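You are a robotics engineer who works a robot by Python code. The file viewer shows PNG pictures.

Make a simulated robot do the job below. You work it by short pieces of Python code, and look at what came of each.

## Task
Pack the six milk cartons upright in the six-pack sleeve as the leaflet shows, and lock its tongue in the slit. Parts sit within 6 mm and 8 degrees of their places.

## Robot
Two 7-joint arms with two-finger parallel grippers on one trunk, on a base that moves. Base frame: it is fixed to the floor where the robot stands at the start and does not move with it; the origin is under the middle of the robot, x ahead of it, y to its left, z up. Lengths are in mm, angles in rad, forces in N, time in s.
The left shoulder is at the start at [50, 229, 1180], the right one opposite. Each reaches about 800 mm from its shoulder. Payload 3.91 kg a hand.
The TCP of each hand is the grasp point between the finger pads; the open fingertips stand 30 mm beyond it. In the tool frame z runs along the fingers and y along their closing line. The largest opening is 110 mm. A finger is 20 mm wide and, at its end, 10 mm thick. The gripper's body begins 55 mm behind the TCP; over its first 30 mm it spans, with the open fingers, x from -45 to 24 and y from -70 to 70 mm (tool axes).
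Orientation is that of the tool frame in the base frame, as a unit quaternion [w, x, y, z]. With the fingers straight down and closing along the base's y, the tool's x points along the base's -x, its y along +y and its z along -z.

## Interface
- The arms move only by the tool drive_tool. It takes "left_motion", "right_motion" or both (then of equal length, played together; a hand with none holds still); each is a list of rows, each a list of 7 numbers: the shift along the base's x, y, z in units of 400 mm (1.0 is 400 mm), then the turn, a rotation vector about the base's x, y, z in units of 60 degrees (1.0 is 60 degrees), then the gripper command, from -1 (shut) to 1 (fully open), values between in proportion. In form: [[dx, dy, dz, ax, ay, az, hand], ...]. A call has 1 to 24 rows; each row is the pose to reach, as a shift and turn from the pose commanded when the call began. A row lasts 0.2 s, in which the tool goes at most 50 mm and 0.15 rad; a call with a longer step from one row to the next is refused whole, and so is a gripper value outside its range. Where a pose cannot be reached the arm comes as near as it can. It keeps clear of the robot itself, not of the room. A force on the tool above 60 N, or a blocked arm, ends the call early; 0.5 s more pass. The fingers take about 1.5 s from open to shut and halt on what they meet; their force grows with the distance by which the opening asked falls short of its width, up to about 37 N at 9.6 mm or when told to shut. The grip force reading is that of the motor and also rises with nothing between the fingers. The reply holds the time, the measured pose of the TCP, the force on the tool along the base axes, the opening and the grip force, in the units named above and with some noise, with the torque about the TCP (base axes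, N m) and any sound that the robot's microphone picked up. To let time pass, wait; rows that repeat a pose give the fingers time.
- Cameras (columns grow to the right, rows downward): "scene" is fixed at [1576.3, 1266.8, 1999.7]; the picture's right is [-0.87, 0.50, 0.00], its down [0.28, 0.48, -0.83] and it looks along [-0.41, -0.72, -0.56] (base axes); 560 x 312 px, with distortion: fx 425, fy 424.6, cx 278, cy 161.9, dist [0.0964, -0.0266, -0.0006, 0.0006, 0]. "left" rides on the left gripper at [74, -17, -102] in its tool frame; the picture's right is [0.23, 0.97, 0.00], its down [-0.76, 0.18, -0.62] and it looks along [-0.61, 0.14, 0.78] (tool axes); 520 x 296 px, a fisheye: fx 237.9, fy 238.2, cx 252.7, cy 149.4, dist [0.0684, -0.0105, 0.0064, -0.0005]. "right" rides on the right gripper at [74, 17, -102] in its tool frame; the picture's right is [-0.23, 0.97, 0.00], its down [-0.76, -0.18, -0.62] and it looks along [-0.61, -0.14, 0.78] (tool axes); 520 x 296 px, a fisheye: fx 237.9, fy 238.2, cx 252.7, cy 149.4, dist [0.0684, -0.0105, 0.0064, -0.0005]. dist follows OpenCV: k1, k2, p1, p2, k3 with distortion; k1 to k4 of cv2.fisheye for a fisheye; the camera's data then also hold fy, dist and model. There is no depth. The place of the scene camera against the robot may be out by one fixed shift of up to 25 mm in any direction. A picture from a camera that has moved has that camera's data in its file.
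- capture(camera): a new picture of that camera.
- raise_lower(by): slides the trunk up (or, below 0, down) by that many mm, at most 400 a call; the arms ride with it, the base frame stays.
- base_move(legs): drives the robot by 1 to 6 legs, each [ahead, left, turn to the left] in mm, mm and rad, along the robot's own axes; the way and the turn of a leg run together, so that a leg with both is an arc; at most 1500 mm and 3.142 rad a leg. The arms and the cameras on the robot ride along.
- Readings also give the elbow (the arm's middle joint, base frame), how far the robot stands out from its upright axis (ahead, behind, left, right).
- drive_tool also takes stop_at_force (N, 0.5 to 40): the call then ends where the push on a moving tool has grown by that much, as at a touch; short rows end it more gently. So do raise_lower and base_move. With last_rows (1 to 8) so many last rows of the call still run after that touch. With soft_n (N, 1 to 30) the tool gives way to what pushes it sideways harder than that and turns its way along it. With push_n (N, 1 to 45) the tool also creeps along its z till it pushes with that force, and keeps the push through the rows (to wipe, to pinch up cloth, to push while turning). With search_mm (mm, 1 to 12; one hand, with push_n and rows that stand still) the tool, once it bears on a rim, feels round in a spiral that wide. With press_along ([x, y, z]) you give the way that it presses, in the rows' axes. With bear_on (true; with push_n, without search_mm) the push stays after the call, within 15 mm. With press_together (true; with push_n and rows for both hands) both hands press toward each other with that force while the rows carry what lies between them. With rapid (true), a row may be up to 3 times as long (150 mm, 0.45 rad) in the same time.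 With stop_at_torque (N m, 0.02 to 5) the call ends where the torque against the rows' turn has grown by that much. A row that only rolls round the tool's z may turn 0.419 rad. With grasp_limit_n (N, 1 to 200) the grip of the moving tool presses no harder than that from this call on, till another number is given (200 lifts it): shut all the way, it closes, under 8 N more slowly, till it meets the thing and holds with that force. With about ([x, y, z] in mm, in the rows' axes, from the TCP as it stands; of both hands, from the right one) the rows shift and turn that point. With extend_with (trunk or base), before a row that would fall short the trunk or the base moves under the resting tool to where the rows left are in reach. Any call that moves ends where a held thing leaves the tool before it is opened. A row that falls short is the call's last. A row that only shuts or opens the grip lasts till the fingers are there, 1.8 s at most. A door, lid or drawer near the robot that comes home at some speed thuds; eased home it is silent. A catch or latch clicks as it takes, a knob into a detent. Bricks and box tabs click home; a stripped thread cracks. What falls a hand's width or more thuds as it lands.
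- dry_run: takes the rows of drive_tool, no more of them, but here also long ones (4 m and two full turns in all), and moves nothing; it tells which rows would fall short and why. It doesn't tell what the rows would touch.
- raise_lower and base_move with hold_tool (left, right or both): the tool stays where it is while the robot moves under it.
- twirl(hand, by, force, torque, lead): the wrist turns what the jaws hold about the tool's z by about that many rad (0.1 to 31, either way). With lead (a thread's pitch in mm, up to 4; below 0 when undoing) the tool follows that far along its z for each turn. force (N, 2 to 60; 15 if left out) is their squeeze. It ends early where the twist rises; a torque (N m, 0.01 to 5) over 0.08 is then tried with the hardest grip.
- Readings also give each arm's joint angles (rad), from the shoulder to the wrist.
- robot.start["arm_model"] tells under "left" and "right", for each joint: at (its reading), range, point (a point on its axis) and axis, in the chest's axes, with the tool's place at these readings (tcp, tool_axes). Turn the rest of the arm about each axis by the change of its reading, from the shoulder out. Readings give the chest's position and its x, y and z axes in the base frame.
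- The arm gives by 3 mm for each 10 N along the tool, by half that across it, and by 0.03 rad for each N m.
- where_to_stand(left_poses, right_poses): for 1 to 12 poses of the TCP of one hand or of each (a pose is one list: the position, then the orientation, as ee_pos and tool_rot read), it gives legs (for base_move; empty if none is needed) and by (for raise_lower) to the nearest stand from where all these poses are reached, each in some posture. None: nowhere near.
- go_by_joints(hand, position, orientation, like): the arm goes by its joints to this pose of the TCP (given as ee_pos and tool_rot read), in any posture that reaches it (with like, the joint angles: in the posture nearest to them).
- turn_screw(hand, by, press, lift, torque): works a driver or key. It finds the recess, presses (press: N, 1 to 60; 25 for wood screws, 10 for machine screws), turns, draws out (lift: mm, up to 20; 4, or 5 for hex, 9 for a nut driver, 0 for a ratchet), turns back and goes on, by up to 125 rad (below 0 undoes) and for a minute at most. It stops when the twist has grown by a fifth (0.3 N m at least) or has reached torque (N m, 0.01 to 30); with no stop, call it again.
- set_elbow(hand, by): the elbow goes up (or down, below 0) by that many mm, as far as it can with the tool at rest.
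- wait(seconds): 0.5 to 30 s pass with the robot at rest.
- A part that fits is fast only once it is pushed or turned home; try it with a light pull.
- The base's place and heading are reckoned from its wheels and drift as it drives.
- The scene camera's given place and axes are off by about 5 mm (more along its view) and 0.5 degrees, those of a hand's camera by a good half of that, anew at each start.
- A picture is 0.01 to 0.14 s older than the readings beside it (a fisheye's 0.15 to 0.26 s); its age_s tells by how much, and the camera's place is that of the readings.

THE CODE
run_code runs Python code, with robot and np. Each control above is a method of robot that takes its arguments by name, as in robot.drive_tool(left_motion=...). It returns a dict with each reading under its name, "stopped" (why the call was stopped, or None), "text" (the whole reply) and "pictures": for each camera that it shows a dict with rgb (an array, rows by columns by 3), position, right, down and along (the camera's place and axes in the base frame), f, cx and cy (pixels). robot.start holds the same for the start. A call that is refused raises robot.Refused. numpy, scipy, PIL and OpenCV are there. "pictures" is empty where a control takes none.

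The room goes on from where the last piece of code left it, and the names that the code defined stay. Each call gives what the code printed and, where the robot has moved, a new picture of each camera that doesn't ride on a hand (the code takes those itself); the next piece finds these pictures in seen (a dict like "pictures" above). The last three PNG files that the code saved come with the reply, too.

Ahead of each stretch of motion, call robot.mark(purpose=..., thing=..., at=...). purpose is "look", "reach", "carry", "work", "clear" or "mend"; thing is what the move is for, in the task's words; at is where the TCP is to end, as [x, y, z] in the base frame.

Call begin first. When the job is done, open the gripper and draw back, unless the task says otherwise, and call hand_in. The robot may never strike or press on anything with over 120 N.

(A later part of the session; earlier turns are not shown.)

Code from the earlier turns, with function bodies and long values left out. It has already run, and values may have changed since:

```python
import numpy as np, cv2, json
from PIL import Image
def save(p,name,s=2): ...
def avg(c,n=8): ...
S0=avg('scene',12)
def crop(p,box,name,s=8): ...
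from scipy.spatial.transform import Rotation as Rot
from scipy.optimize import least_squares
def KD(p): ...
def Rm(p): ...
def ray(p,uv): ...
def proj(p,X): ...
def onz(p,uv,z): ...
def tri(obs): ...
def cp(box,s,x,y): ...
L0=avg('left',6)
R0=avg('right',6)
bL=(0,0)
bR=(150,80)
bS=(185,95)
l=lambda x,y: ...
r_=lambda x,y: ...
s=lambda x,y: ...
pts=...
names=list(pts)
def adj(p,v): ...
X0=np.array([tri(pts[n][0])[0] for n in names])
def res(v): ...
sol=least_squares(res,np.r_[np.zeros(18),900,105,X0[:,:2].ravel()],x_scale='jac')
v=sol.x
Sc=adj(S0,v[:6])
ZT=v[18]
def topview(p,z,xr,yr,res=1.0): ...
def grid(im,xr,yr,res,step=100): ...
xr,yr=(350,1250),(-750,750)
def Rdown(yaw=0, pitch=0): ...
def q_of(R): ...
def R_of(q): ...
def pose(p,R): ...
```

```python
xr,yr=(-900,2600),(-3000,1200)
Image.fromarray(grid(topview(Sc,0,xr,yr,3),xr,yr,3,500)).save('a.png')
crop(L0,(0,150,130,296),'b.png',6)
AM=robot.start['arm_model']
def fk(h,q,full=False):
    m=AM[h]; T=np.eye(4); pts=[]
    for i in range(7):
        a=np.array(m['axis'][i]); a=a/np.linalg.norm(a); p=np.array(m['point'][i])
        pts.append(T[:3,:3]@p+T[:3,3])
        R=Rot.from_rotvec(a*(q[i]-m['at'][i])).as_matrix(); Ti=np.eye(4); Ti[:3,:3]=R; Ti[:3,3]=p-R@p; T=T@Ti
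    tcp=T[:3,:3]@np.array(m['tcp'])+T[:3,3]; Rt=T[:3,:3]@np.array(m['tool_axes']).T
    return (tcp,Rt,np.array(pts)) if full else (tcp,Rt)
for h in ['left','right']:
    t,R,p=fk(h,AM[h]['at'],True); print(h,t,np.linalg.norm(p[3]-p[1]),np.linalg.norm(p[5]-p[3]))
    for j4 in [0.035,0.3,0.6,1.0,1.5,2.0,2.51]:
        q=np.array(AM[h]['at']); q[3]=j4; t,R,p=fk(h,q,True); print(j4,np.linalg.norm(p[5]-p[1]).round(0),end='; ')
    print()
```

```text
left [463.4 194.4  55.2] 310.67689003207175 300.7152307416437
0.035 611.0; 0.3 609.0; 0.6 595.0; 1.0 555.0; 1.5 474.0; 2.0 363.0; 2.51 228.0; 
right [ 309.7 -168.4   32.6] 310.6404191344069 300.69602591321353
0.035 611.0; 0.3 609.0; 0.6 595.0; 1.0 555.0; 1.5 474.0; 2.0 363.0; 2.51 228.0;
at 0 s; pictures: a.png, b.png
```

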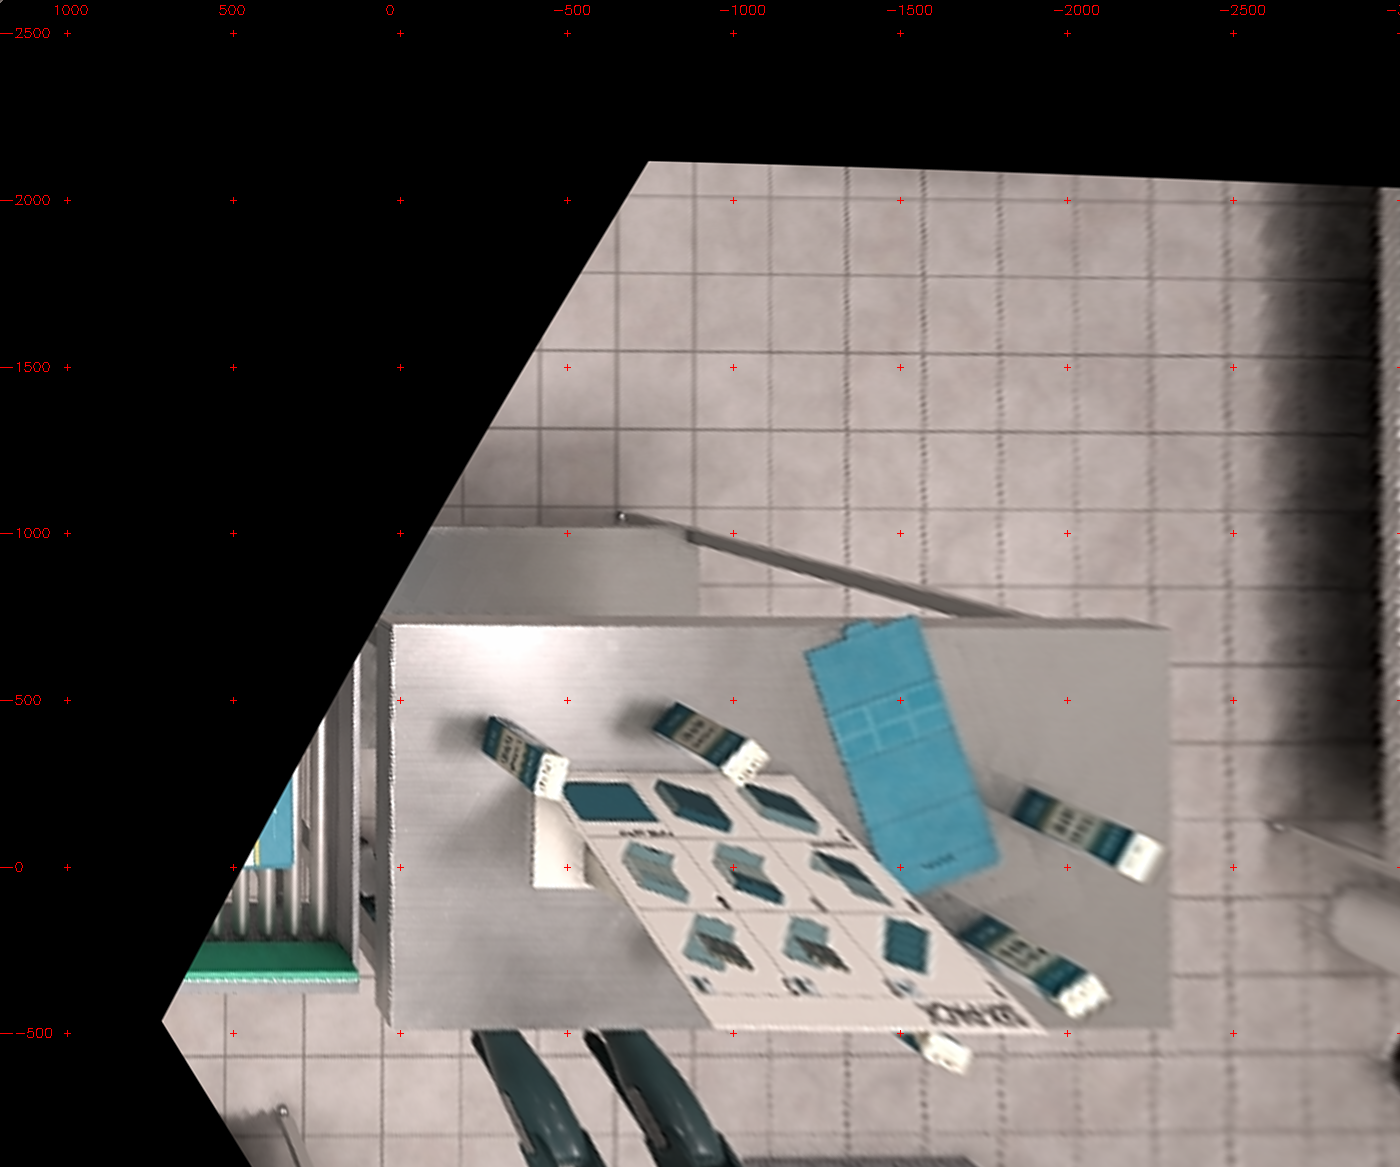

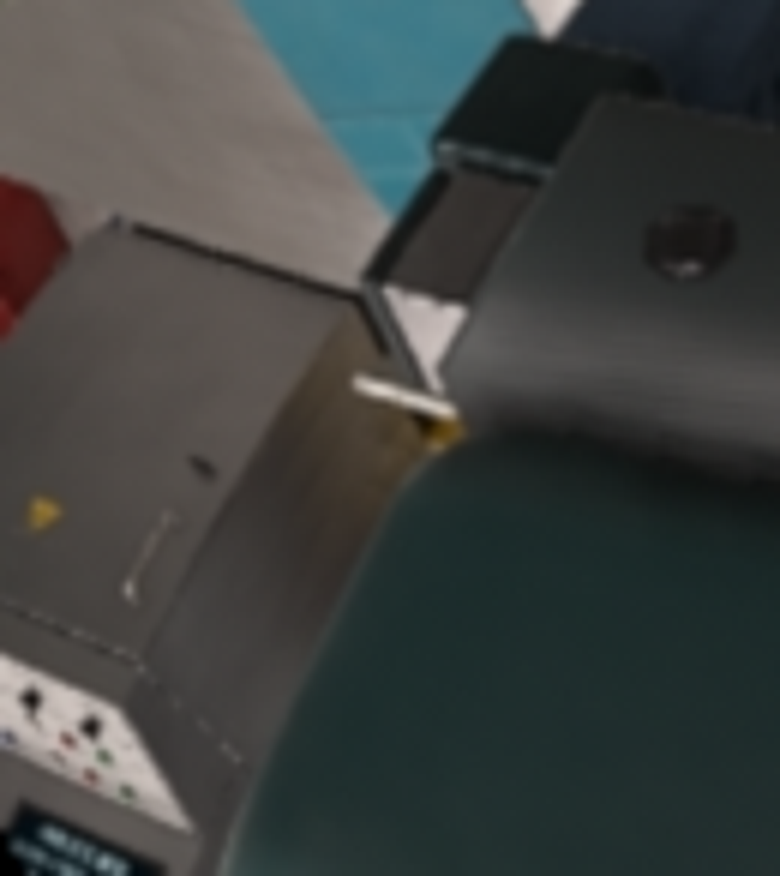

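```python
La=adj(L0,v[6:12]); Ra=adj(R0,v[12:18])
print('B top',onz(La,[cp(bL,5,845,480),cp(bL,5,915,456),cp(bL,5,1000,615),cp(bL,5,918,645)],ZT+104))
print('B bot',onz(La,[cp(bL,5,977,356),cp(bL,5,1040,490)],ZT))
# leaflet corners from scene
bl=onz(Sc,[cp((255,100),9,115,640)],ZT)[0]; print('leaflet bottom right',bl)
def ony(p,uv,y):
    d=ray(p,uv); o=np.array(p['position'],float); return o+d*((y-o[1])/d[:,1])[:,None]
print('top R',ony(Sc,[cp((255,100),9,398,90)],bl[1]),'top L',ony(Sc,[cp((255,100),9,957,525)],350))
def overlay(p,box,s,segs,name,col=(255,0,0)):
    a=np.clip(np.asarray(p['rgb']),0,255).astype(np.uint8); x0,y0,x1,y1=box
    im=np.array(Image.fromarray(a[y0:y1,x0:x1]).resize(((x1-x0)*s,(y1-y0)*s),Image.BICUBIC))
    for sg in segs:
        sg=np.array(sg,float)
        pts=np.concatenate([np.linspace(sg[i],sg[i+1],12) for i in range(len(sg)-1)]) if len(sg)>1 else sg
        uv=(proj(p,pts)-[x0,y0]+.5)*s-.5
        if len(sg)>1: cv2.polylines(im,[np.round(uv*8).astype(np.int32)],False,col,1,cv2.LINE_AA,3)
        else: cv2.drawMarker(im,tuple(np.round(uv[0]).astype(int).tolist()),col,cv2.MARKER_CROSS,9)
    if name: Image.fromarray(im).save(name)
    return im
def fingers(pos,R,w):
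    segs=[]
    for sg in (1,-1):
        y=sg*w/2
        segs.append([[10,y,-30],[10,y,30],[-10,y,30],[-10,y,-30]])
        segs.append([[10,y,30],[10,y+sg*10,30],[10,y+sg*10,0]])
    return [np.array(s_)@R.T+pos for s_ in segs]
st=robot.start
overlay(L0,(60,60,440,240),4,fingers(np.array(st['left_ee_pos']),R_of(st['left_tool_rot']),110),'a.png')
overlay(R0,(80,60,460,240),4,fingers(np.array(st['right_ee_pos']),R_of(st['right_tool_rot']),110),'b.png');
```

```text
B top [[572.88  82.73 996.42]
 [560.07 105.3  996.42]
 [613.69 138.93 996.42]
 [632.11 111.33 996.42]]
B bot [[563.65 104.62 892.42]
 [617.05 137.36 892.42]]
leaflet bottom right [867.68 -74.72 892.42]
top R [[ 715.2   -74.72 1153.89]] top L [[ 730.29  350.   1164.01]]
at 0 s; pictures: a.png, b.png
```

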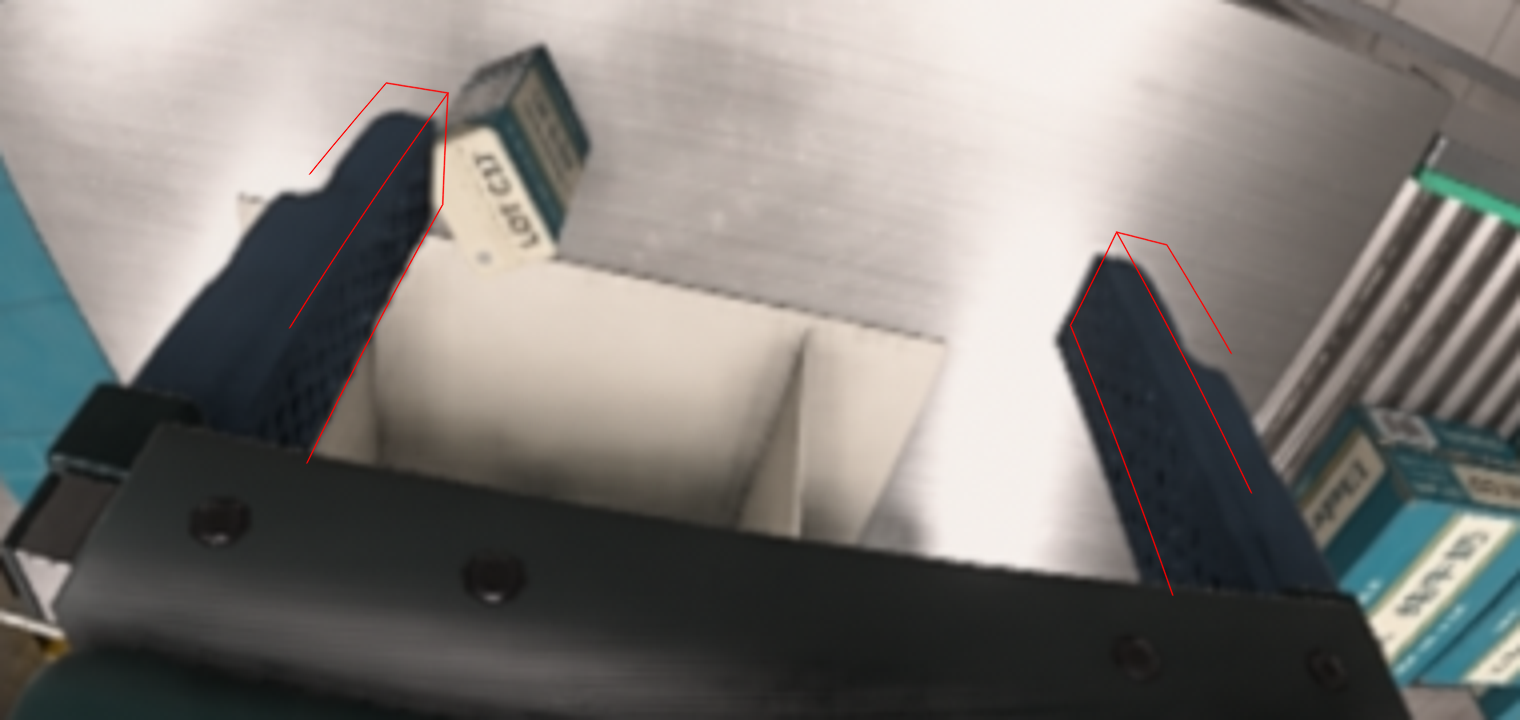

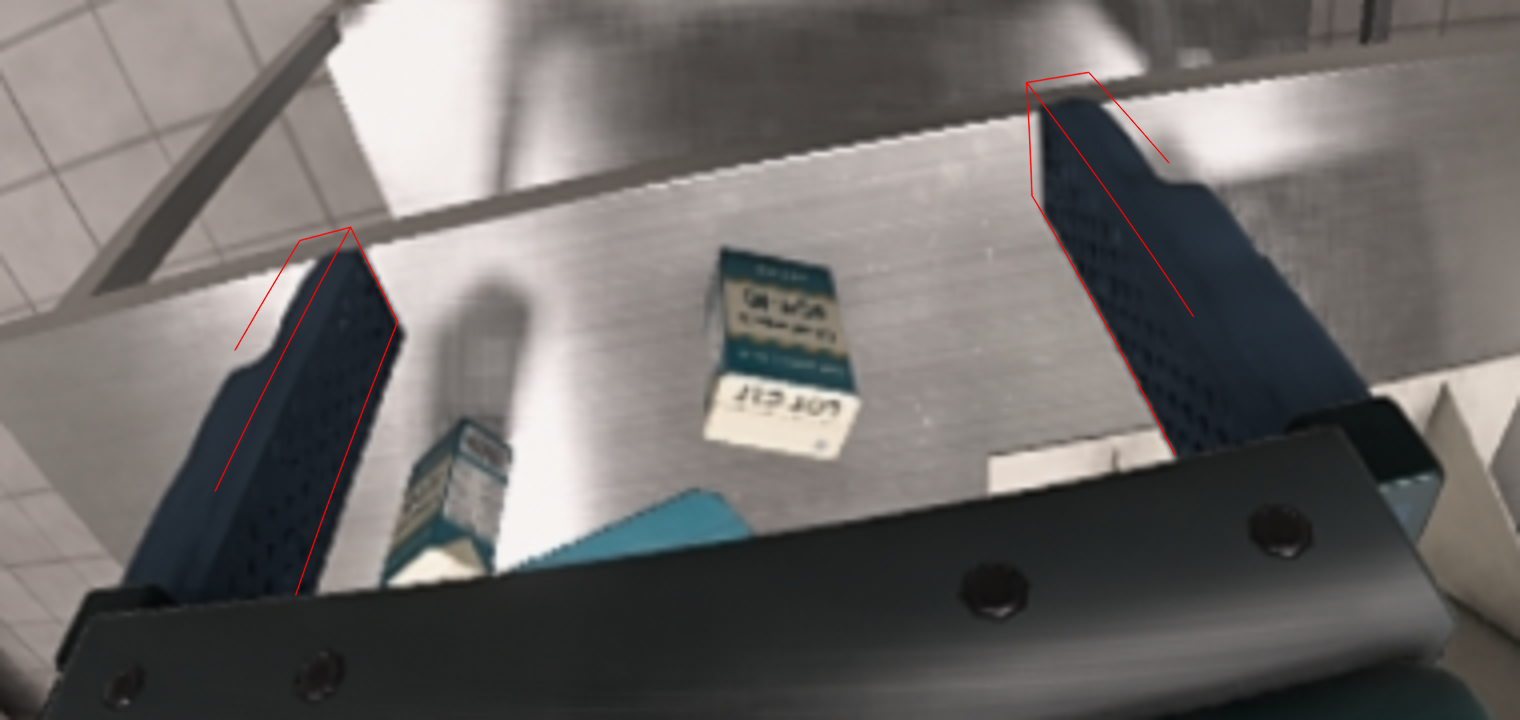

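```python
from scipy.spatial.transform import Slerp
from scipy.ndimage import gaussian_filter1d
ST={}; CMD={}; GR={'left':110.,'right':110.}
def upd(r,reset=()):
    ST.update({k:v for k,v in r.items() if k!='pictures'})
    for h in reset: CMD[h]=(np.array(ST[h+'_ee_pos'],float),R_of(ST[h+'_tool_rot']))
upd(robot.start,('left','right'))
def meas(h): return np.array(ST[h+'_ee_pos'],float),R_of(ST[h+'_tool_rot'])
def show(hs=('left','right')):
    print('t',ST['time_s'],'stopped:',ST['stopped'],'base',ST['robot x, y, heading'],'chest z',ST['chest position'][2],[ (k,v) for k,v in ST.items() if 'sound' in k or 'heard' in k])
    for h in hs:
        p,R=meas(h); e=Rot.from_matrix(R@CMD[h][1].T).as_rotvec()
        print(' ',h,p,'err',p-CMD[h][0],np.round(np.degrees(e),1),'F',ST[h+'_contact_force'],'T',ST[h+'_torque'],'w',ST[h+'_width'],'gf',ST[h+'_finger_force'],'q',ST[h+'_joint angles'])
def dense(h,wps,blend=12,start=None):
    # wps: list of (pos or None, R or None, width or None); returns dense samples
    p,R=start[:2] if start else CMD[h]; w=start[2] if start else GR[h]
    Ps=[p];Qs=[Rot.from_matrix(R).as_quat()];Ws=[w]
    for (p2,R2,w2) in wps:
        p2=p if p2 is None else np.array(p2,float); R2=R if R2 is None else R2; w2=w if w2 is None else w2
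        rv=Rot.from_matrix(R2@R.T).as_rotvec()
        n=int(max(np.linalg.norm(p2-p),np.linalg.norm(rv)*330,abs(w2-w)*1.0,1))+1
        for t in np.linspace(0,1,n+1)[1:]:
            Ps.append(p+(p2-p)*t); q=Rot.from_matrix(Rot.from_rotvec(rv*t).as_matrix()@R).as_quat()
            Qs.append(q if q@Qs[-1]>0 else -q); Ws.append(w+(w2-w)*t)
        p,R,w=p2,R2,w2
    A=np.c_[np.array(Ps),np.array(Qs),np.array(Ws)]
    if blend and len(wps)>1:
        m=int(4*blend)+1; k=min(m,len(A)-1)
        Ap=np.r_[2*A[0]-A[k:0:-1],A,2*A[-1]-A[-2:-k-2:-1]]
        A2=gaussian_filter1d(Ap,min(blend,k/4+1e-3),axis=0,mode='nearest')[k:-k]; A2[0]=A[0];A2[-1]=A[-1]; A=A2
    return A
def prof(n,ease=True):
    if not ease or n<3: return np.arange(1,n+1)/n
    k=min(3,n//2); vv=np.ones(n)
    for i in range(k): vv[i]=min(vv[i],(i+1)/(k+.5)); vv[-1-i]=min(vv[-1-i],(i+1)/(k+1))
    return np.cumsum(vv)/vv.sum()
def sample(A,u):
    idx=u*(len(A)-1); B=np.array([np.interp(idx,np.arange(len(A)),A[:,j]) for j in range(8)]).T
    return [(b[:3],Rot.from_quat(b[3:7]).as_matrix(),b[7]) for b in B]
def rows_of(h,seq):
    p0,R0=CMD[h]
    return [[*((p-p0)/400).tolist(),*(Rot.from_matrix(R@R0.T).as_rotvec()/(np.pi/3)).tolist(),float(np.clip(w/55-1,-1,1))] for p,R,w in seq]
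def plan(left=None,right=None,step=44,blend=12,hold=0,ease=True):
    D={h:dense(h,w,blend) for h,w in (('left',left),('right',right)) if w}
    Lm=max(len(A) for A in D.values()); n=1
    while np.diff(np.r_[0,prof(n,ease)]).max()*Lm>step: n+=1
    out={h:sample(A,prof(n,ease)) for h,A in D.items()}
    for h in out: out[h]+= [out[h][-1]]*hold
    return out
LOG=[]
def play(seqs,quiet=False,**kw):
    n=len(next(iter(seqs.values()))); nc=-(-n//24); sz=-(-n//nc)
    for i in range(0,n,sz):
        a={h+'_motion':rows_of(h,s[i:i+sz]) for h,s in seqs.items()}
        r=robot.drive_tool(**a,**kw); upd(r); LOG.append(r['text'])
        extra=[ln for ln in r['text'].split('\n') if not ln.startswith(('time_s','left_','right_','trunk travel','robot x','stands out','chest '))]
        if extra: print('  >>',extra)
        for h,s in seqs.items():
            p,R,w=s[min(i+sz,n)-1]; CMD[h]=(p,R); GR[h]=w
        if r['stopped']:
            upd(r,tuple(seqs)); break
    if not quiet: show(tuple(seqs))
    return r
def go(left=None,right=None,step=44,blend=12,hold=0,ease=True,quiet=False,**kw):
    return play(plan(left,right,step,blend,hold,ease),quiet,**kw)
def dry(left=None,right=None,seqs=None):
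    seqs=seqs or plan(left,right); n=len(next(iter(seqs.values()))); idx=np.unique(np.linspace(0,n-1,min(n,24)).round().astype(int))
    r=robot.dry_run(**{h+'_motion':rows_of(h,[s[i] for i in idx]) for h,s in seqs.items()}); print('dry:',r['text'])
def grip(left=None,right=None,**kw):
    return play({h:[(CMD[h][0],CMD[h][1],w)] for h,w in (('left',left),('right',right)) if w is not None},**kw)
Lw=[((597,105,1062),Rdown(32),80)]; Rw=[((520,-177,1062),Rdown(-25.3),100)]
dry(Lw,Rw)
```

```text
dry: every row is in reach
at 0 s; pictures: scene
```

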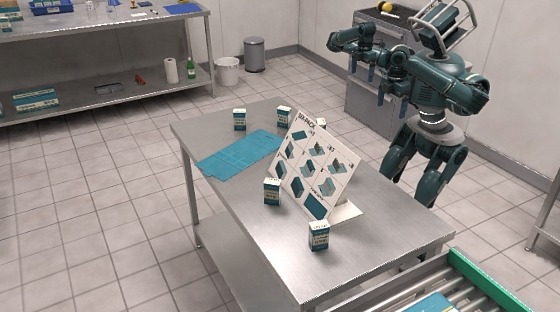

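```python
robot.mark(purpose='reach',thing='the two near milk cartons',at=[597,105,975])
go(Lw,Rw)
PIC={}
def snap(h,name,n=4):
    robot.capture(camera=h)
    ps=[robot.capture(camera=h) for _ in range(n)]
    p=dict(ps[-1]['pictures'][h]); 
    for k in ['position','right','down','along']: p[k]=np.mean([q['pictures'][h][k] for q in ps],0)
    p['rgb']=np.mean([q['pictures'][h]['rgb'].astype(float) for q in ps],0); p['hand']=h
    PIC[name]=p; return p
r=robot.capture(camera='left'); print(r.keys())
snap('left','LB'); snap('right','RA')
crop(PIC['LB'],(0,0,520,296),'a.png',3); crop(PIC['RA'],(0,0,520,296),'b.png',3)
```

```text
>> ["left joints allow a turn about the tool's z of: [1.047, -5.061]", "right joints allow a turn about the tool's z of: [4.887, -1.047]"]
t 2.5 stopped: None base [-0.6, -0.4, 0.001] chest z 1180.3 []
  left [ 595.3  103.9 1063.5] err [-1.7 -1.1  1.5] [0.  0.3 0. ] F [1.0, -0.1, 0.3] T [-0.02, 0.04, 0.01] w 80.2 gf 0.0 q [1.78, 0.216, -1.747, 0.909, -1.328, 1.599, -1.904]
  right [ 521.3 -174.9 1060.6] err [ 1.3  2.1 -1.4] [-0.2 -0.3 -0.1] F [0.1, -0.8, -0.3] T [0.01, -0.02, 0.01] w 100.9 gf 0.0 q [1.73, 0.607, -1.587, 1.471, -1.456, 1.66, -1.831]
dict_keys(['stopped', 'text', 'taken', 'pictures'])
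at 3 s; pictures: scene, a.png, b.png
```

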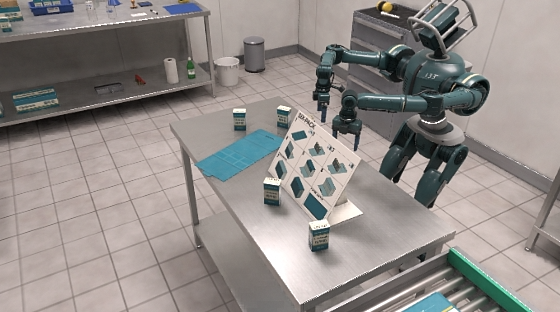

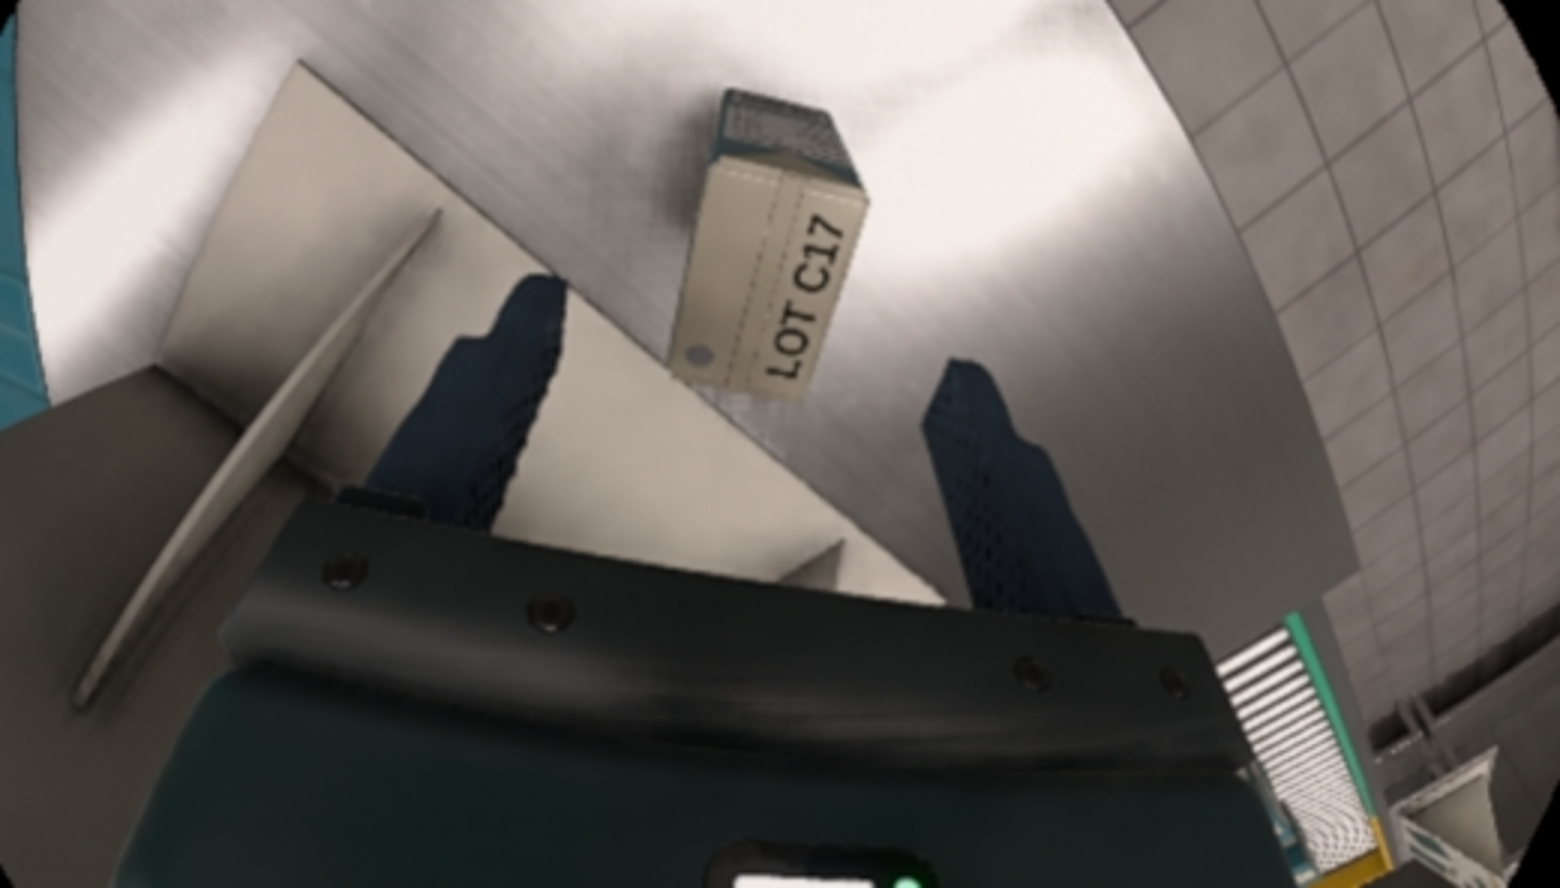

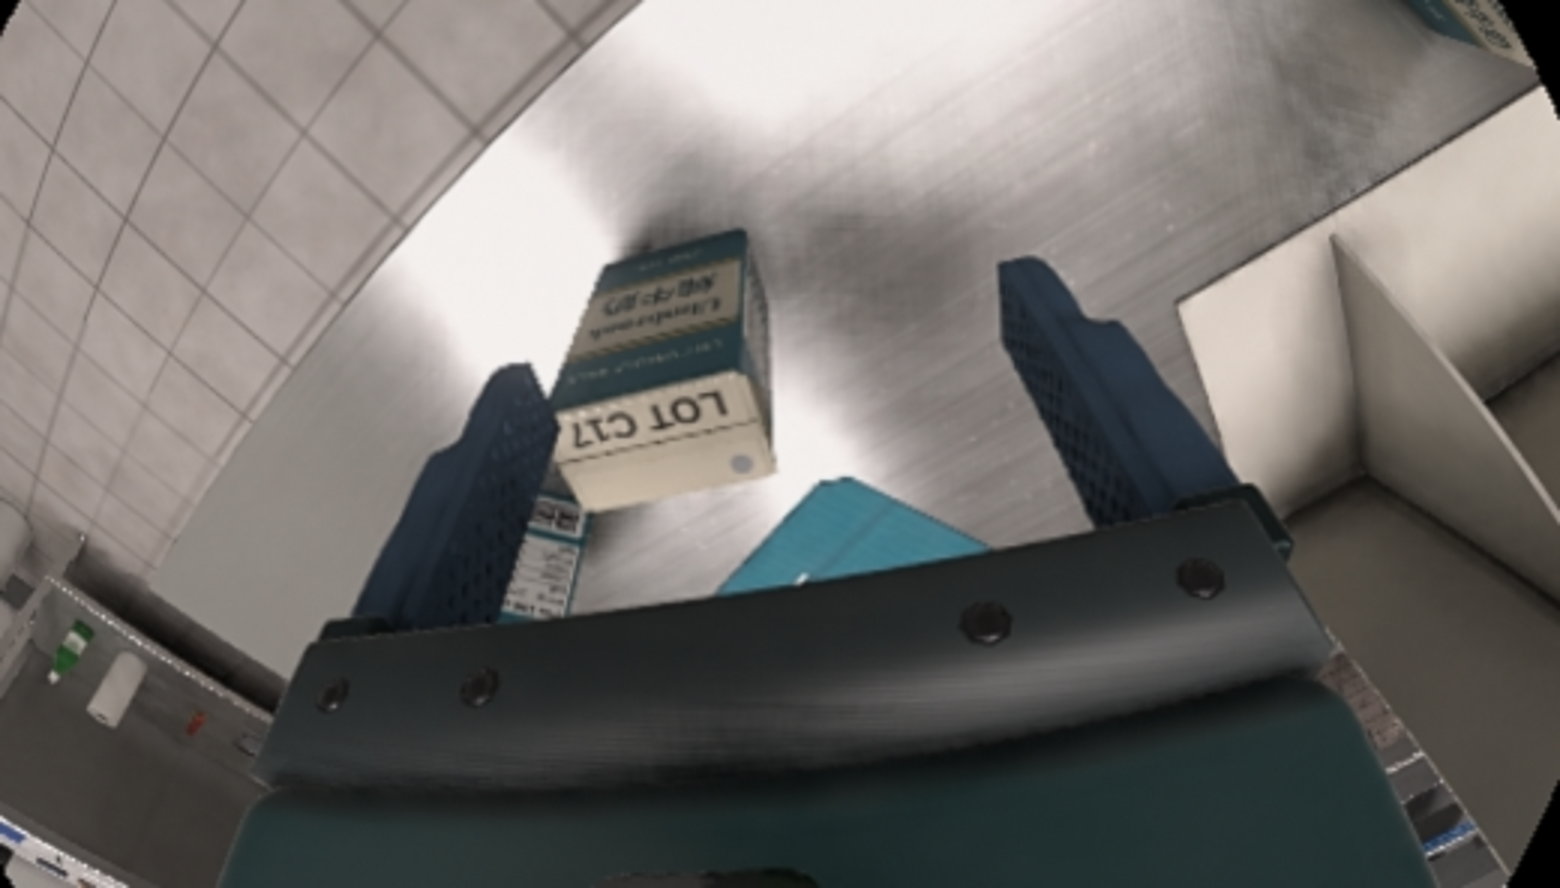

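```python
f3=lambda n,x,y:(PIC[n],cp((0,0),3,x,y))
print(PIC['RA']['position'],PIC['RA']['along'],PIC['LB']['position'])
for n,o in {
 'A top near +y':[r_(580,316),f3('RA',742,371)],
 'A top far +y':[r_(556,380),f3('RA',777,471)],
 'A top far -y':[r_(424,358),f3('RA',586,514)],
 'A bot +y':[r_(550,187),f3('RA',744,228)],
 'A bot -y':[r_(442,166),f3('RA',605,265)],
 'flap':[r_(418,408),f3('RA',822,480)],
 'plate':[r_(707,376),f3('RA',1177,302)],
 'B top near L':[l(915,456),f3('LB',869,197)],
 'B top far L':[l(1000,615),f3('LB',803,404)],
 'B top far R':[l(918,645),f3('LB',668,374)],
 'B bot near L':[l(977,356),f3('LB',829,108)],
 'plate L':[l(597,541),f3('LB',299,61)],
}.items():
    X,e=tri(o); print(n,X,np.round(e,1).tolist())
print(onz(PIC['RA'],[cp((0,0),3,*a) for a in [(742,371),(777,471),(586,514)]],997))
print(onz(PIC['RA'],[cp((0,0),3,*a) for a in [(744,228),(605,265)]],893))
print(onz(PIC['LB'],[cp((0,0),3,*a) for a in [(712,156),(869,197),(803,404),(668,374)]],997))
print(onz(PIC['LB'],[cp((0,0),3,*a) for a in [(726,88),(829,108)]],893))
```

```text
[ 461.  -129.1 1163. ] [ 0.49 -0.39 -0.78] [ 543.1   48.9 1165.8]
A top near +y [ 490.54 -154.78 1058.51] [[-6.3, 14.3], [2.3, -51.1]]
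A top far +y [ 504.03 -162.12 1072.18] [[-2.9, 11.7], [-3.5, -41.0]]
A top far -y [ 504.68 -212.15 1048.02] [[-2.3, 11.5], [-3.5, -30.5]]
A bot +y [ 505.76 -162.72  945.01] [[-8.8, 11.6], [7.0, -29.6]]
A bot -y [ 487.32 -208.72  940.11] [[-7.4, 12.2], [3.9, -27.7]]
flap [ 655.58 -245.52  904.63] [[-0.4, 0.9], [0.2, -1.7]]
plate [688.19 -60.21 886.6 ] [[0.0, 0.0], [-0.1, 0.0]]
B top near L [ 561.15  104.83 1004.28] [[0.2, 0.4], [0.2, -0.9]]
B top far L [ 612.7   137.31 1004.9 ] [[-0.0, -0.1], [-0.1, 0.2]]
B top far R [637.46 108.25 995.02] [[-0.0, -0.4], [-0.3, 0.7]]
B bot near L [561.61 104.1  909.68] [[-0.2, -0.4], [-0.1, 0.8]]
plate L [671.68 -54.49 916.44] [[0.5, 0.5], [-0.3, -1.4]]
[[ 541.23 -199.28  997.  ]
 [ 575.94 -213.91  997.  ]
 [ 551.73 -274.5   997.  ]]
[[ 539.5  -199.67  893.  ]
 [ 515.45 -254.21  893.  ]]
[[582.32  73.99 997.  ]
 [562.5  107.78 997.  ]
 [615.9  141.54 997.  ]
 [635.64 107.27 997.  ]]
[[583.95  75.01 893.  ]
 [562.11 107.05 893.  ]]
at 3 s; pictures: none, as the robot has not moved
```

```python
S1=avg('scene',8)
a=overlay(S0,(225,85,355,165),6,[],None); b=overlay(S1,(225,85,355,165),6,[],None)
Image.fromarray(np.vstack([a,b])).save('a.png')
print(LOG[-1])
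print(proj(Sc,[[524,-179,997],[546,-237,997]]))
```

```text
time_s: 2.5
left_ee_pos: [595.3, 103.9, 1063.5]
left_tool_rot: [-0.002, -0.276, 0.961, 0.001]
left_contact_force: [1.0, -0.1, 0.3]
left_torque: [-0.02, 0.04, 0.01]
left_width: 80.2
left_finger_force: 0.0
left_joint angles: [1.78, 0.216, -1.747, 0.909, -1.328, 1.599, -1.904]
left_elbow: [351.1, 274.8, 1242.8]
right_ee_pos: [521.3, -174.9, 1060.6]
right_tool_rot: [0.003, 0.22, 0.976, -0.001]
right_contact_force: [0.1, -0.8, -0.3]
right_torque: [0.01, -0.02, 0.01]
right_width: 100.9
right_finger_force: 0.0
right_joint angles: [1.73, 0.607, -1.587, 1.471, -1.456, 1.66, -1.831]
right_elbow: [313.3, -390.3, 1219.8]
left joints allow a turn about the tool's z of: [1.047, -5.061]
right joints allow a turn about the tool's z of: [4.887, -1.047]
trunk travel left (down, up): [-400.0, 103.0]
robot x, y, heading: [-0.6, -0.4, 0.001]
stands out: [647.0, 295.0, 345.0, 453.0]
chest position: [0.8, -0.5, 1180.3]
chest axes: [[1.0, 0.0, 0.0], [0.0, 1.0, 0.0001], [0.0, -0.0001, 1.0]]
[[320.11 121.03]
 [309.52 117.02]]
at 3 s; pictures: a.png
```

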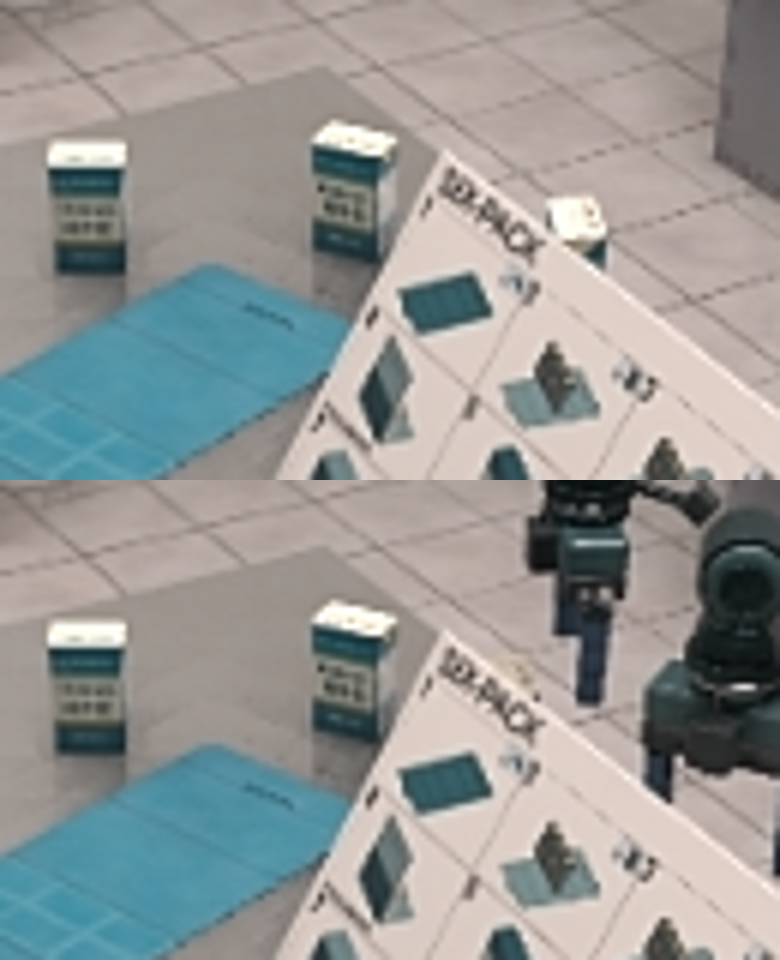

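```python
def gam(p,g=0.55):
    q=dict(p); q['rgb']=255*(np.clip(p['rgb'],0,255)/255)**g; return q
ims=[]
for p,boxes in [(L0,[(140,75,190,135),(310,110,360,170)]),(PIC['LB'],[(155,80,205,140),(295,105,345,165)]),(R0,[(140,110,190,170),(330,75,380,135)]),(PIC['RA'],[(145,110,195,170),(320,75,370,135)])]:
    ims.append(np.vstack([overlay(gam(p),bx,8,[],None) for bx in boxes]))
Image.fromarray(np.hstack(ims)).save('a.png')
```

```text
at 3 s; pictures: a.png
```

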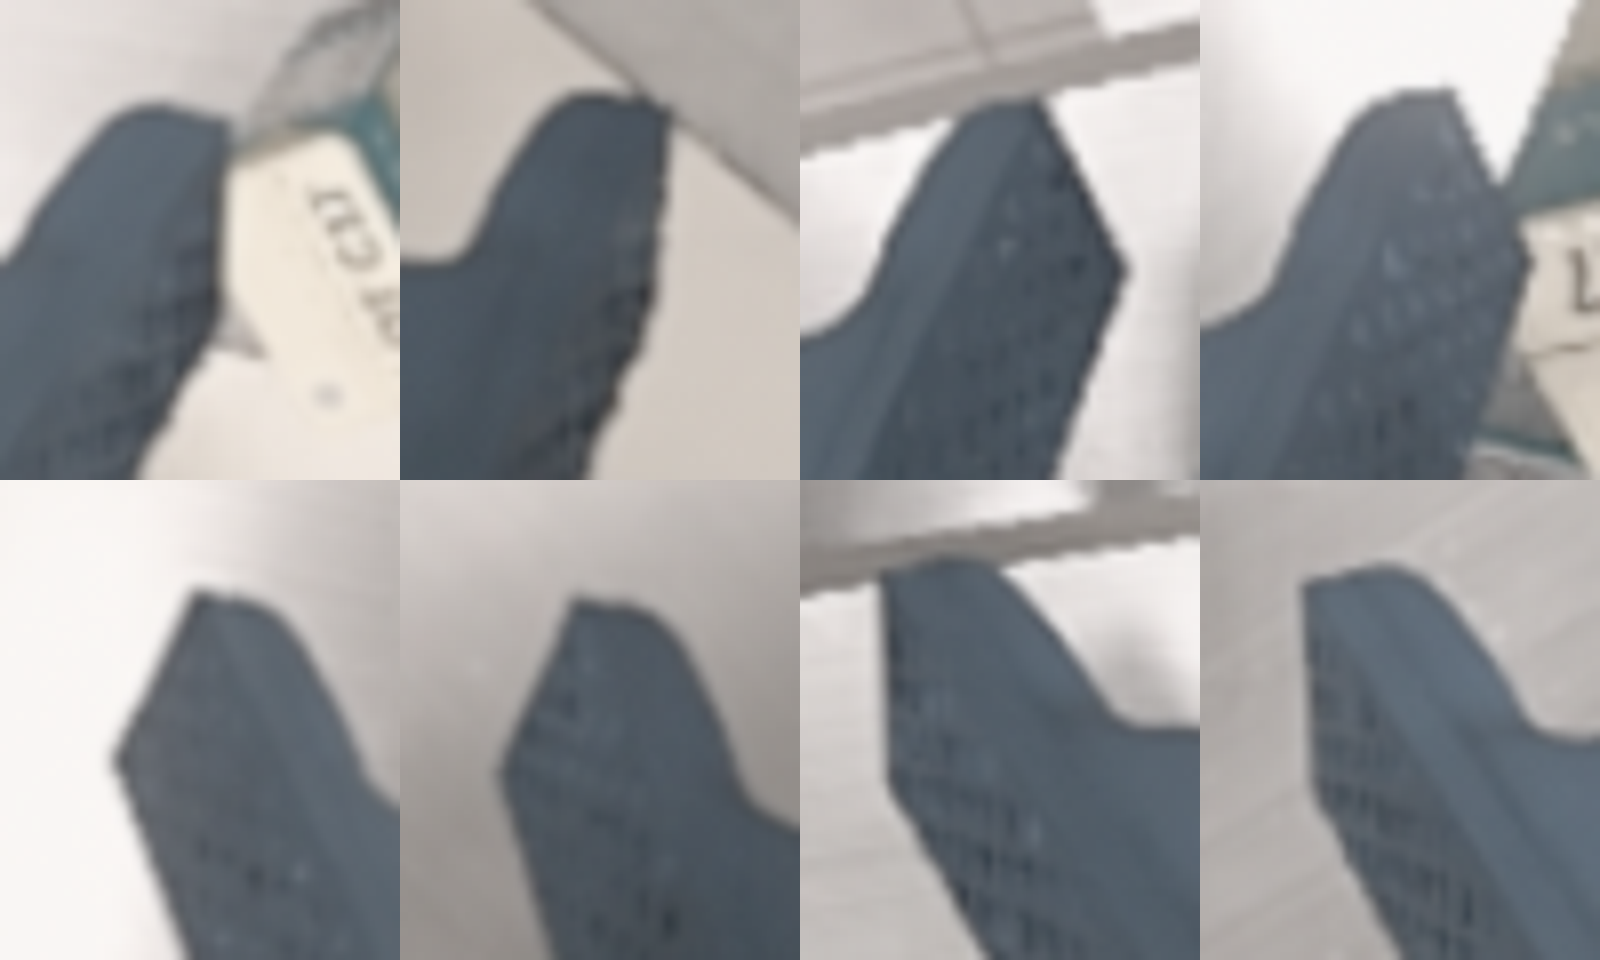

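```python
ps_,th_=np.radians(13.1),np.radians(38.5)
def mount(h):
    sg=1 if h=='left' else -1
    right=np.array([sg*np.sin(ps_),np.cos(ps_),0]); along=np.array([-np.sin(th_)*np.cos(ps_),sg*np.sin(th_)*np.sin(ps_),np.cos(th_)])
    return np.array([74,-17*sg,-102.]),np.array([right,np.cross(along,right),along])
def toolpose(p):
    t,M=mount(p['hand']); Rt=Rm(p).T@M; return np.array(p['position'])-Rt@t,Rt
CAL={'left':np.zeros(6),'right':np.zeros(6)}
def cal(p,c=None,d=None):
    h=p['hand']; c=CAL[h] if c is None else c
    pt,Rt=toolpose(p); t,M=mount(h)
    if d is not None: pt=pt+d[:3]; Rt=Rot.from_rotvec(d[3:]).as_matrix()@Rt
    M2=M@Rot.from_rotvec(c[3:]).as_matrix().T
    q=dict(p); q['position']=pt+Rt@(t+c[:3]); A=M2@Rt.T; q['right'],q['down'],q['along']=A; q['tool']=(pt,Rt); return q
L0['hand']='left'; R0['hand']='right'; PIC['L0']=L0; PIC['R0']=R0
for n in PIC: print(n,toolpose(PIC[n])[0],q_of(toolpose(PIC[n])[1]))
def fo(n,box,col,row,x,y): return cp(box,8,x-400*col,y-480*row)
FO=[ # pic, width, side sign (y), near(+x)/far, uv
('L0',110,-1,1,fo('L0',(140,75),0,0,229,121)),('L0',110,-1,-1,fo('L0',(140,75),0,0,221,325)),
('L0',110,1,1,fo('L0',(310,110),0,1,195,590)),('L0',110,1,-1,fo('L0',(310,110),0,1,111,760)),
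('LB',80.1,-1,1,fo('LB',(155,80),1,0,672,105)),
('LB',80.1,1,1,fo('LB',(295,105),1,1,574,595)),('LB',80.1,1,-1,fo('LB',(295,105),1,1,497,771)),
('R0',110,-1,1,fo('R0',(140,110),2,0,1041,95)),('R0',110,-1,-1,fo('R0',(140,110),2,0,1130,268)),
('R0',110,1,1,fo('R0',(330,75),2,1,879,572)),('R0',110,1,-1,fo('R0',(330,75),2,1,887,785)),
('RA',100.5,-1,1,fo('RA',(145,110),3,0,1451,88)),('RA',100.5,-1,-1,fo('RA',(145,110),3,0,1535,260)),
('RA',100.5,1,1,fo('RA',(320,75),3,1,1301,583)),('RA',100.5,1,-1,fo('RA',(320,75),3,1,1312,792))]
c3=lambda x,y:cp((0,0),3,x,y)
lo=lambda x,y:cp(bL,5,x,y); ro=lambda x,y:cp(bR,4,x,y)
# boxes: name -> list of (pic, (sx,sy,top), uv); sx along long axis, sy across
BOX={'A0':([524,-179,64.7],[('L0',(-1,1,1),lo(130,174)),('R0',(-1,1,1),ro(440,294)),('L0',(1,1,1),lo(254,256)),('R0',(1,1,1),ro(580,316)),('L0',(1,-1,1),lo(229,344)),('R0',(1,-1,1),ro(556,380)),('L0',(-1,-1,1),lo(109,262)),('R0',(-1,-1,1),ro(424,358)),('L0',(-1,1,0),lo(311,112)),('R0',(-1,1,0),ro(442,166)),('L0',(1,1,0),lo(414,171)),('R0',(1,1,0),ro(550,187))]),
'A':([546,-237,67],[('RA',(1,1,1),c3(742,371)),('RA',(1,-1,1),c3(777,471)),('RA',(-1,-1,1),c3(586,514)),('RA',(1,1,0),c3(744,228)),('RA',(-1,1,0),c3(605,265))]),
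'B':([599,107,32],[('LB',(-1,-1,1),c3(712,156)),('LB',(-1,1,1),c3(869,197)),('LB',(1,1,1),c3(803,404)),('LB',(1,-1,1),c3(668,374)),('LB',(-1,-1,0),c3(726,88)),('LB',(-1,1,0),c3(829,108)),('L0',(-1,1,1),lo(915,456)),('L0',(1,1,1),lo(1000,615)),('L0',(-1,1,0),lo(977,356)),('L0',(1,1,0),lo(1040,490))])}
def corner(b,k,dim,zt):
    c,s_=np.cos(np.radians(b[2])),np.sin(np.radians(b[2])); u,w=k[0]*dim[0]/2,k[1]*dim[1]/2
    return np.array([b[0]+c*u-s_*w,b[1]+s_*u+c*w,zt+k[2]*dim[2]])
pn=['L0','R0','LB','RA']
def res2(x):
    C={'left':x[0:6],'right':x[6:12]}; a,tz,dw=x[12:15]; zt=x[15]; dim=x[16:19]; D=dict(zip(pn,x[19:43].reshape(4,6))); Bx=x[43:52].reshape(3,3); fl=x[52:54]
    cams={n:cal(PIC[n],C[PIC[n]['hand']],D[n]) for n in pn}; out=[]
    for n,w,sy,sx,uv in FO:
        pt,Rt=cams[n]['tool']; out+=list((proj(cams[n],pt+Rt@[sx*a,sy*(w/2+dw),tz])[0]-uv)/0.5)
    for b,(k,(_,obs)) in zip(Bx,BOX.items()):
        for n,kk,uv in obs: out+=list((proj(cams[n],corner(b,kk,dim,zt))[0]-uv)/0.7)
    for n,uv in [('L0',lo(268,464)),('R0',ro(418,408)),('RA',c3(822,480))][:2]: out+=list((proj(cams[n],[*fl,zt+1])[0]-uv)/1.0)
    for c in C.values(): out+=list(c[:3]/2.5)+list(c[3:]/.006)
    for d in D.values(): out+=list(d[:3]/.8)+list(d[3:]/.003)
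    out+=[(a-10)/1.5,(tz-30)/1.5,dw/1.]
    return np.array(out)
x0=np.r_[np.zeros(12),10,30,0,894,63,40,105,np.zeros(24),np.array([b[0] for b in BOX.values()]).ravel(),665,-250]
sol=least_squares(res2,x0,x_scale='jac'); x=sol.x
print('cost',sol.cost,len(sol.fun)); print(x[:12].round(4).tolist()); print('finger',x[12:15],'zt',x[15],'dim',x[16:19]); print(x[19:43].reshape(4,6).round(3).tolist()); print(x[43:52].reshape(3,3))
print(sol.fun[:90].round(1))
CAL['left']=x[:6].copy(); CAL['right']=x[6:12].copy()
```

```text
LB [ 596.14  102.85 1063.6 ] [np.float64(-0.0025042691883436544), np.float64(-0.2766264445876247), np.float64(0.9609725757615499), np.float64(0.0018020612792779753)]
RA [ 521.06 -176.83 1061.59] [np.float64(0.0032998475801648245), np.float64(0.22042055533282254), np.float64(0.9753971307736791), np.float64(-0.002080161337987429)]
L0 [ 464.16  193.22 1235.96] [np.float64(0.0003260321812840753), np.float64(-0.00013241787946337587), np.float64(0.9999998231612534), np.float64(0.00047942255249175544)]
R0 [ 309.91 -167.94 1213.12] [np.float64(-0.0008451637674147501), np.float64(0.0006483133186073949), np.float64(0.9999979038389806), np.float64(0.0017486296612157601)]
cost 45.29728137768002 127
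[4.4946, -0.7843, -2.8673, -0.0017, 0.0076, 0.0024, 3.2499, 0.554, -0.8802, 0.0022, -0.0014, 0.0032]
finger [ 9.59 31.35  1.94] zt 899.2018370886722 dim [ 61.52  38.23 103.22]
[[0.105, -0.011, 0.233, 0.001, 0.001, -0.0], [0.163, -0.08, 0.075, -0.001, -0.001, -0.001], [-0.268, 0.091, -0.197, -0.0, 0.0, 0.0], [0.0, 0.0, -0.111, 0.0, -0.0, -0.0]]
[[ 517.62 -177.64   64.3 ]
 [ 540.85 -231.96   66.28]
 [ 593.21  102.87   31.67]]
[-1.5 -0.6 -1.3 -0.4  1.7 -0.2  1.7  0.4  3.2  1.2 -1.9 -0.6 -2.   0.1  0.1  0.3 -0.4  0.6  0.1  0.5 -0.  -0.8 -0.2 -0.9  0.1  0.1  0.1  0.2  0.1
 -0.1 -0.7 -0.3  1.4  0.  -0.8 -0.9 -0.1  0.4  0.7 -0.1 -1.  -0.7  0.8  0.9  0.   0.  -1.  -1.4 -1.3  0.1  1.1  1.5  0.9  0.4 -0.5 -0.6 -0.5  1.5
  1.3 -1.4  1.5 -0.3 -1.8  0.8  0.3  1.   0.3 -0.9 -0.4 -1.1 -0.1  0.8  0.3 -1.  -0.2  1.  -0.4  1.7 -0.9  0.9  0.6 -1.1  0.7 -1.3  0.4 -0.2 -0.3
  0.3  1.8 -0.3]
at 3 s; pictures: none, as the robot has not moved
```

```python
robot.mark(purpose='reach',thing='the two near milk cartons',at=[595,104.5,979])
go([((595,104.5,979),Rdown(31.7),66)],[((543,-234,1048),Rdown(-23.7),95)],step=30)
snap('left','LB2'); snap('right','RA2')
DIM=np.array([62.5,39.,104.]); ZT=897.
def boxsegs(b,zt=None,dim=None):
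    zt=ZT if zt is None else zt; dim=DIM if dim is None else dim
    ks=[(-1,-1),(1,-1),(1,1),(-1,1),(-1,-1)]
    return [[corner(b,(*k,t),dim,zt) for k in ks] for t in (0,1)]+[[corner(b,(*k,0),dim,zt),corner(b,(*k,1),dim,zt)] for k in ks[:4]]
overlay(cal(PIC['LB2']),(100,0,420,220),3,boxsegs([593.2,102.9,31.7],899),'a.png')
overlay(cal(PIC['RA2']),(100,0,420,220),3,boxsegs([540.9,-232,66.3],899),'b.png');
```

```text
>> ["left joints allow a turn about the tool's z of: [1.047, -4.887]", "right joints allow a turn about the tool's z of: [5.061, -0.873]"]
t 4.3 stopped: None base [-0.6, -0.4, 0.001] chest z 1178.9 []
  left [595.2 104.  979.9] err [ 0.2 -0.5  0.9] [-0.   0.1  0.1] F [0.0, 1.0, 0.0] T [0.02, -0.02, 0.03] w 66.0 gf 0.1 q [1.651, 0.237, -1.785, 0.965, -1.391, 1.457, -1.88]
  right [ 545.5 -233.1 1046.8] err [ 2.5  0.9 -1.2] [-0.  -0.1 -0.2] F [0.3, 0.3, -0.5] T [0.02, -0.02, -0.02] w 95.6 gf 0.1 q [1.719, 0.682, -1.623, 1.374, -1.468, 1.634, -2.033]
at 4 s; pictures: scene, a.png, b.png
```

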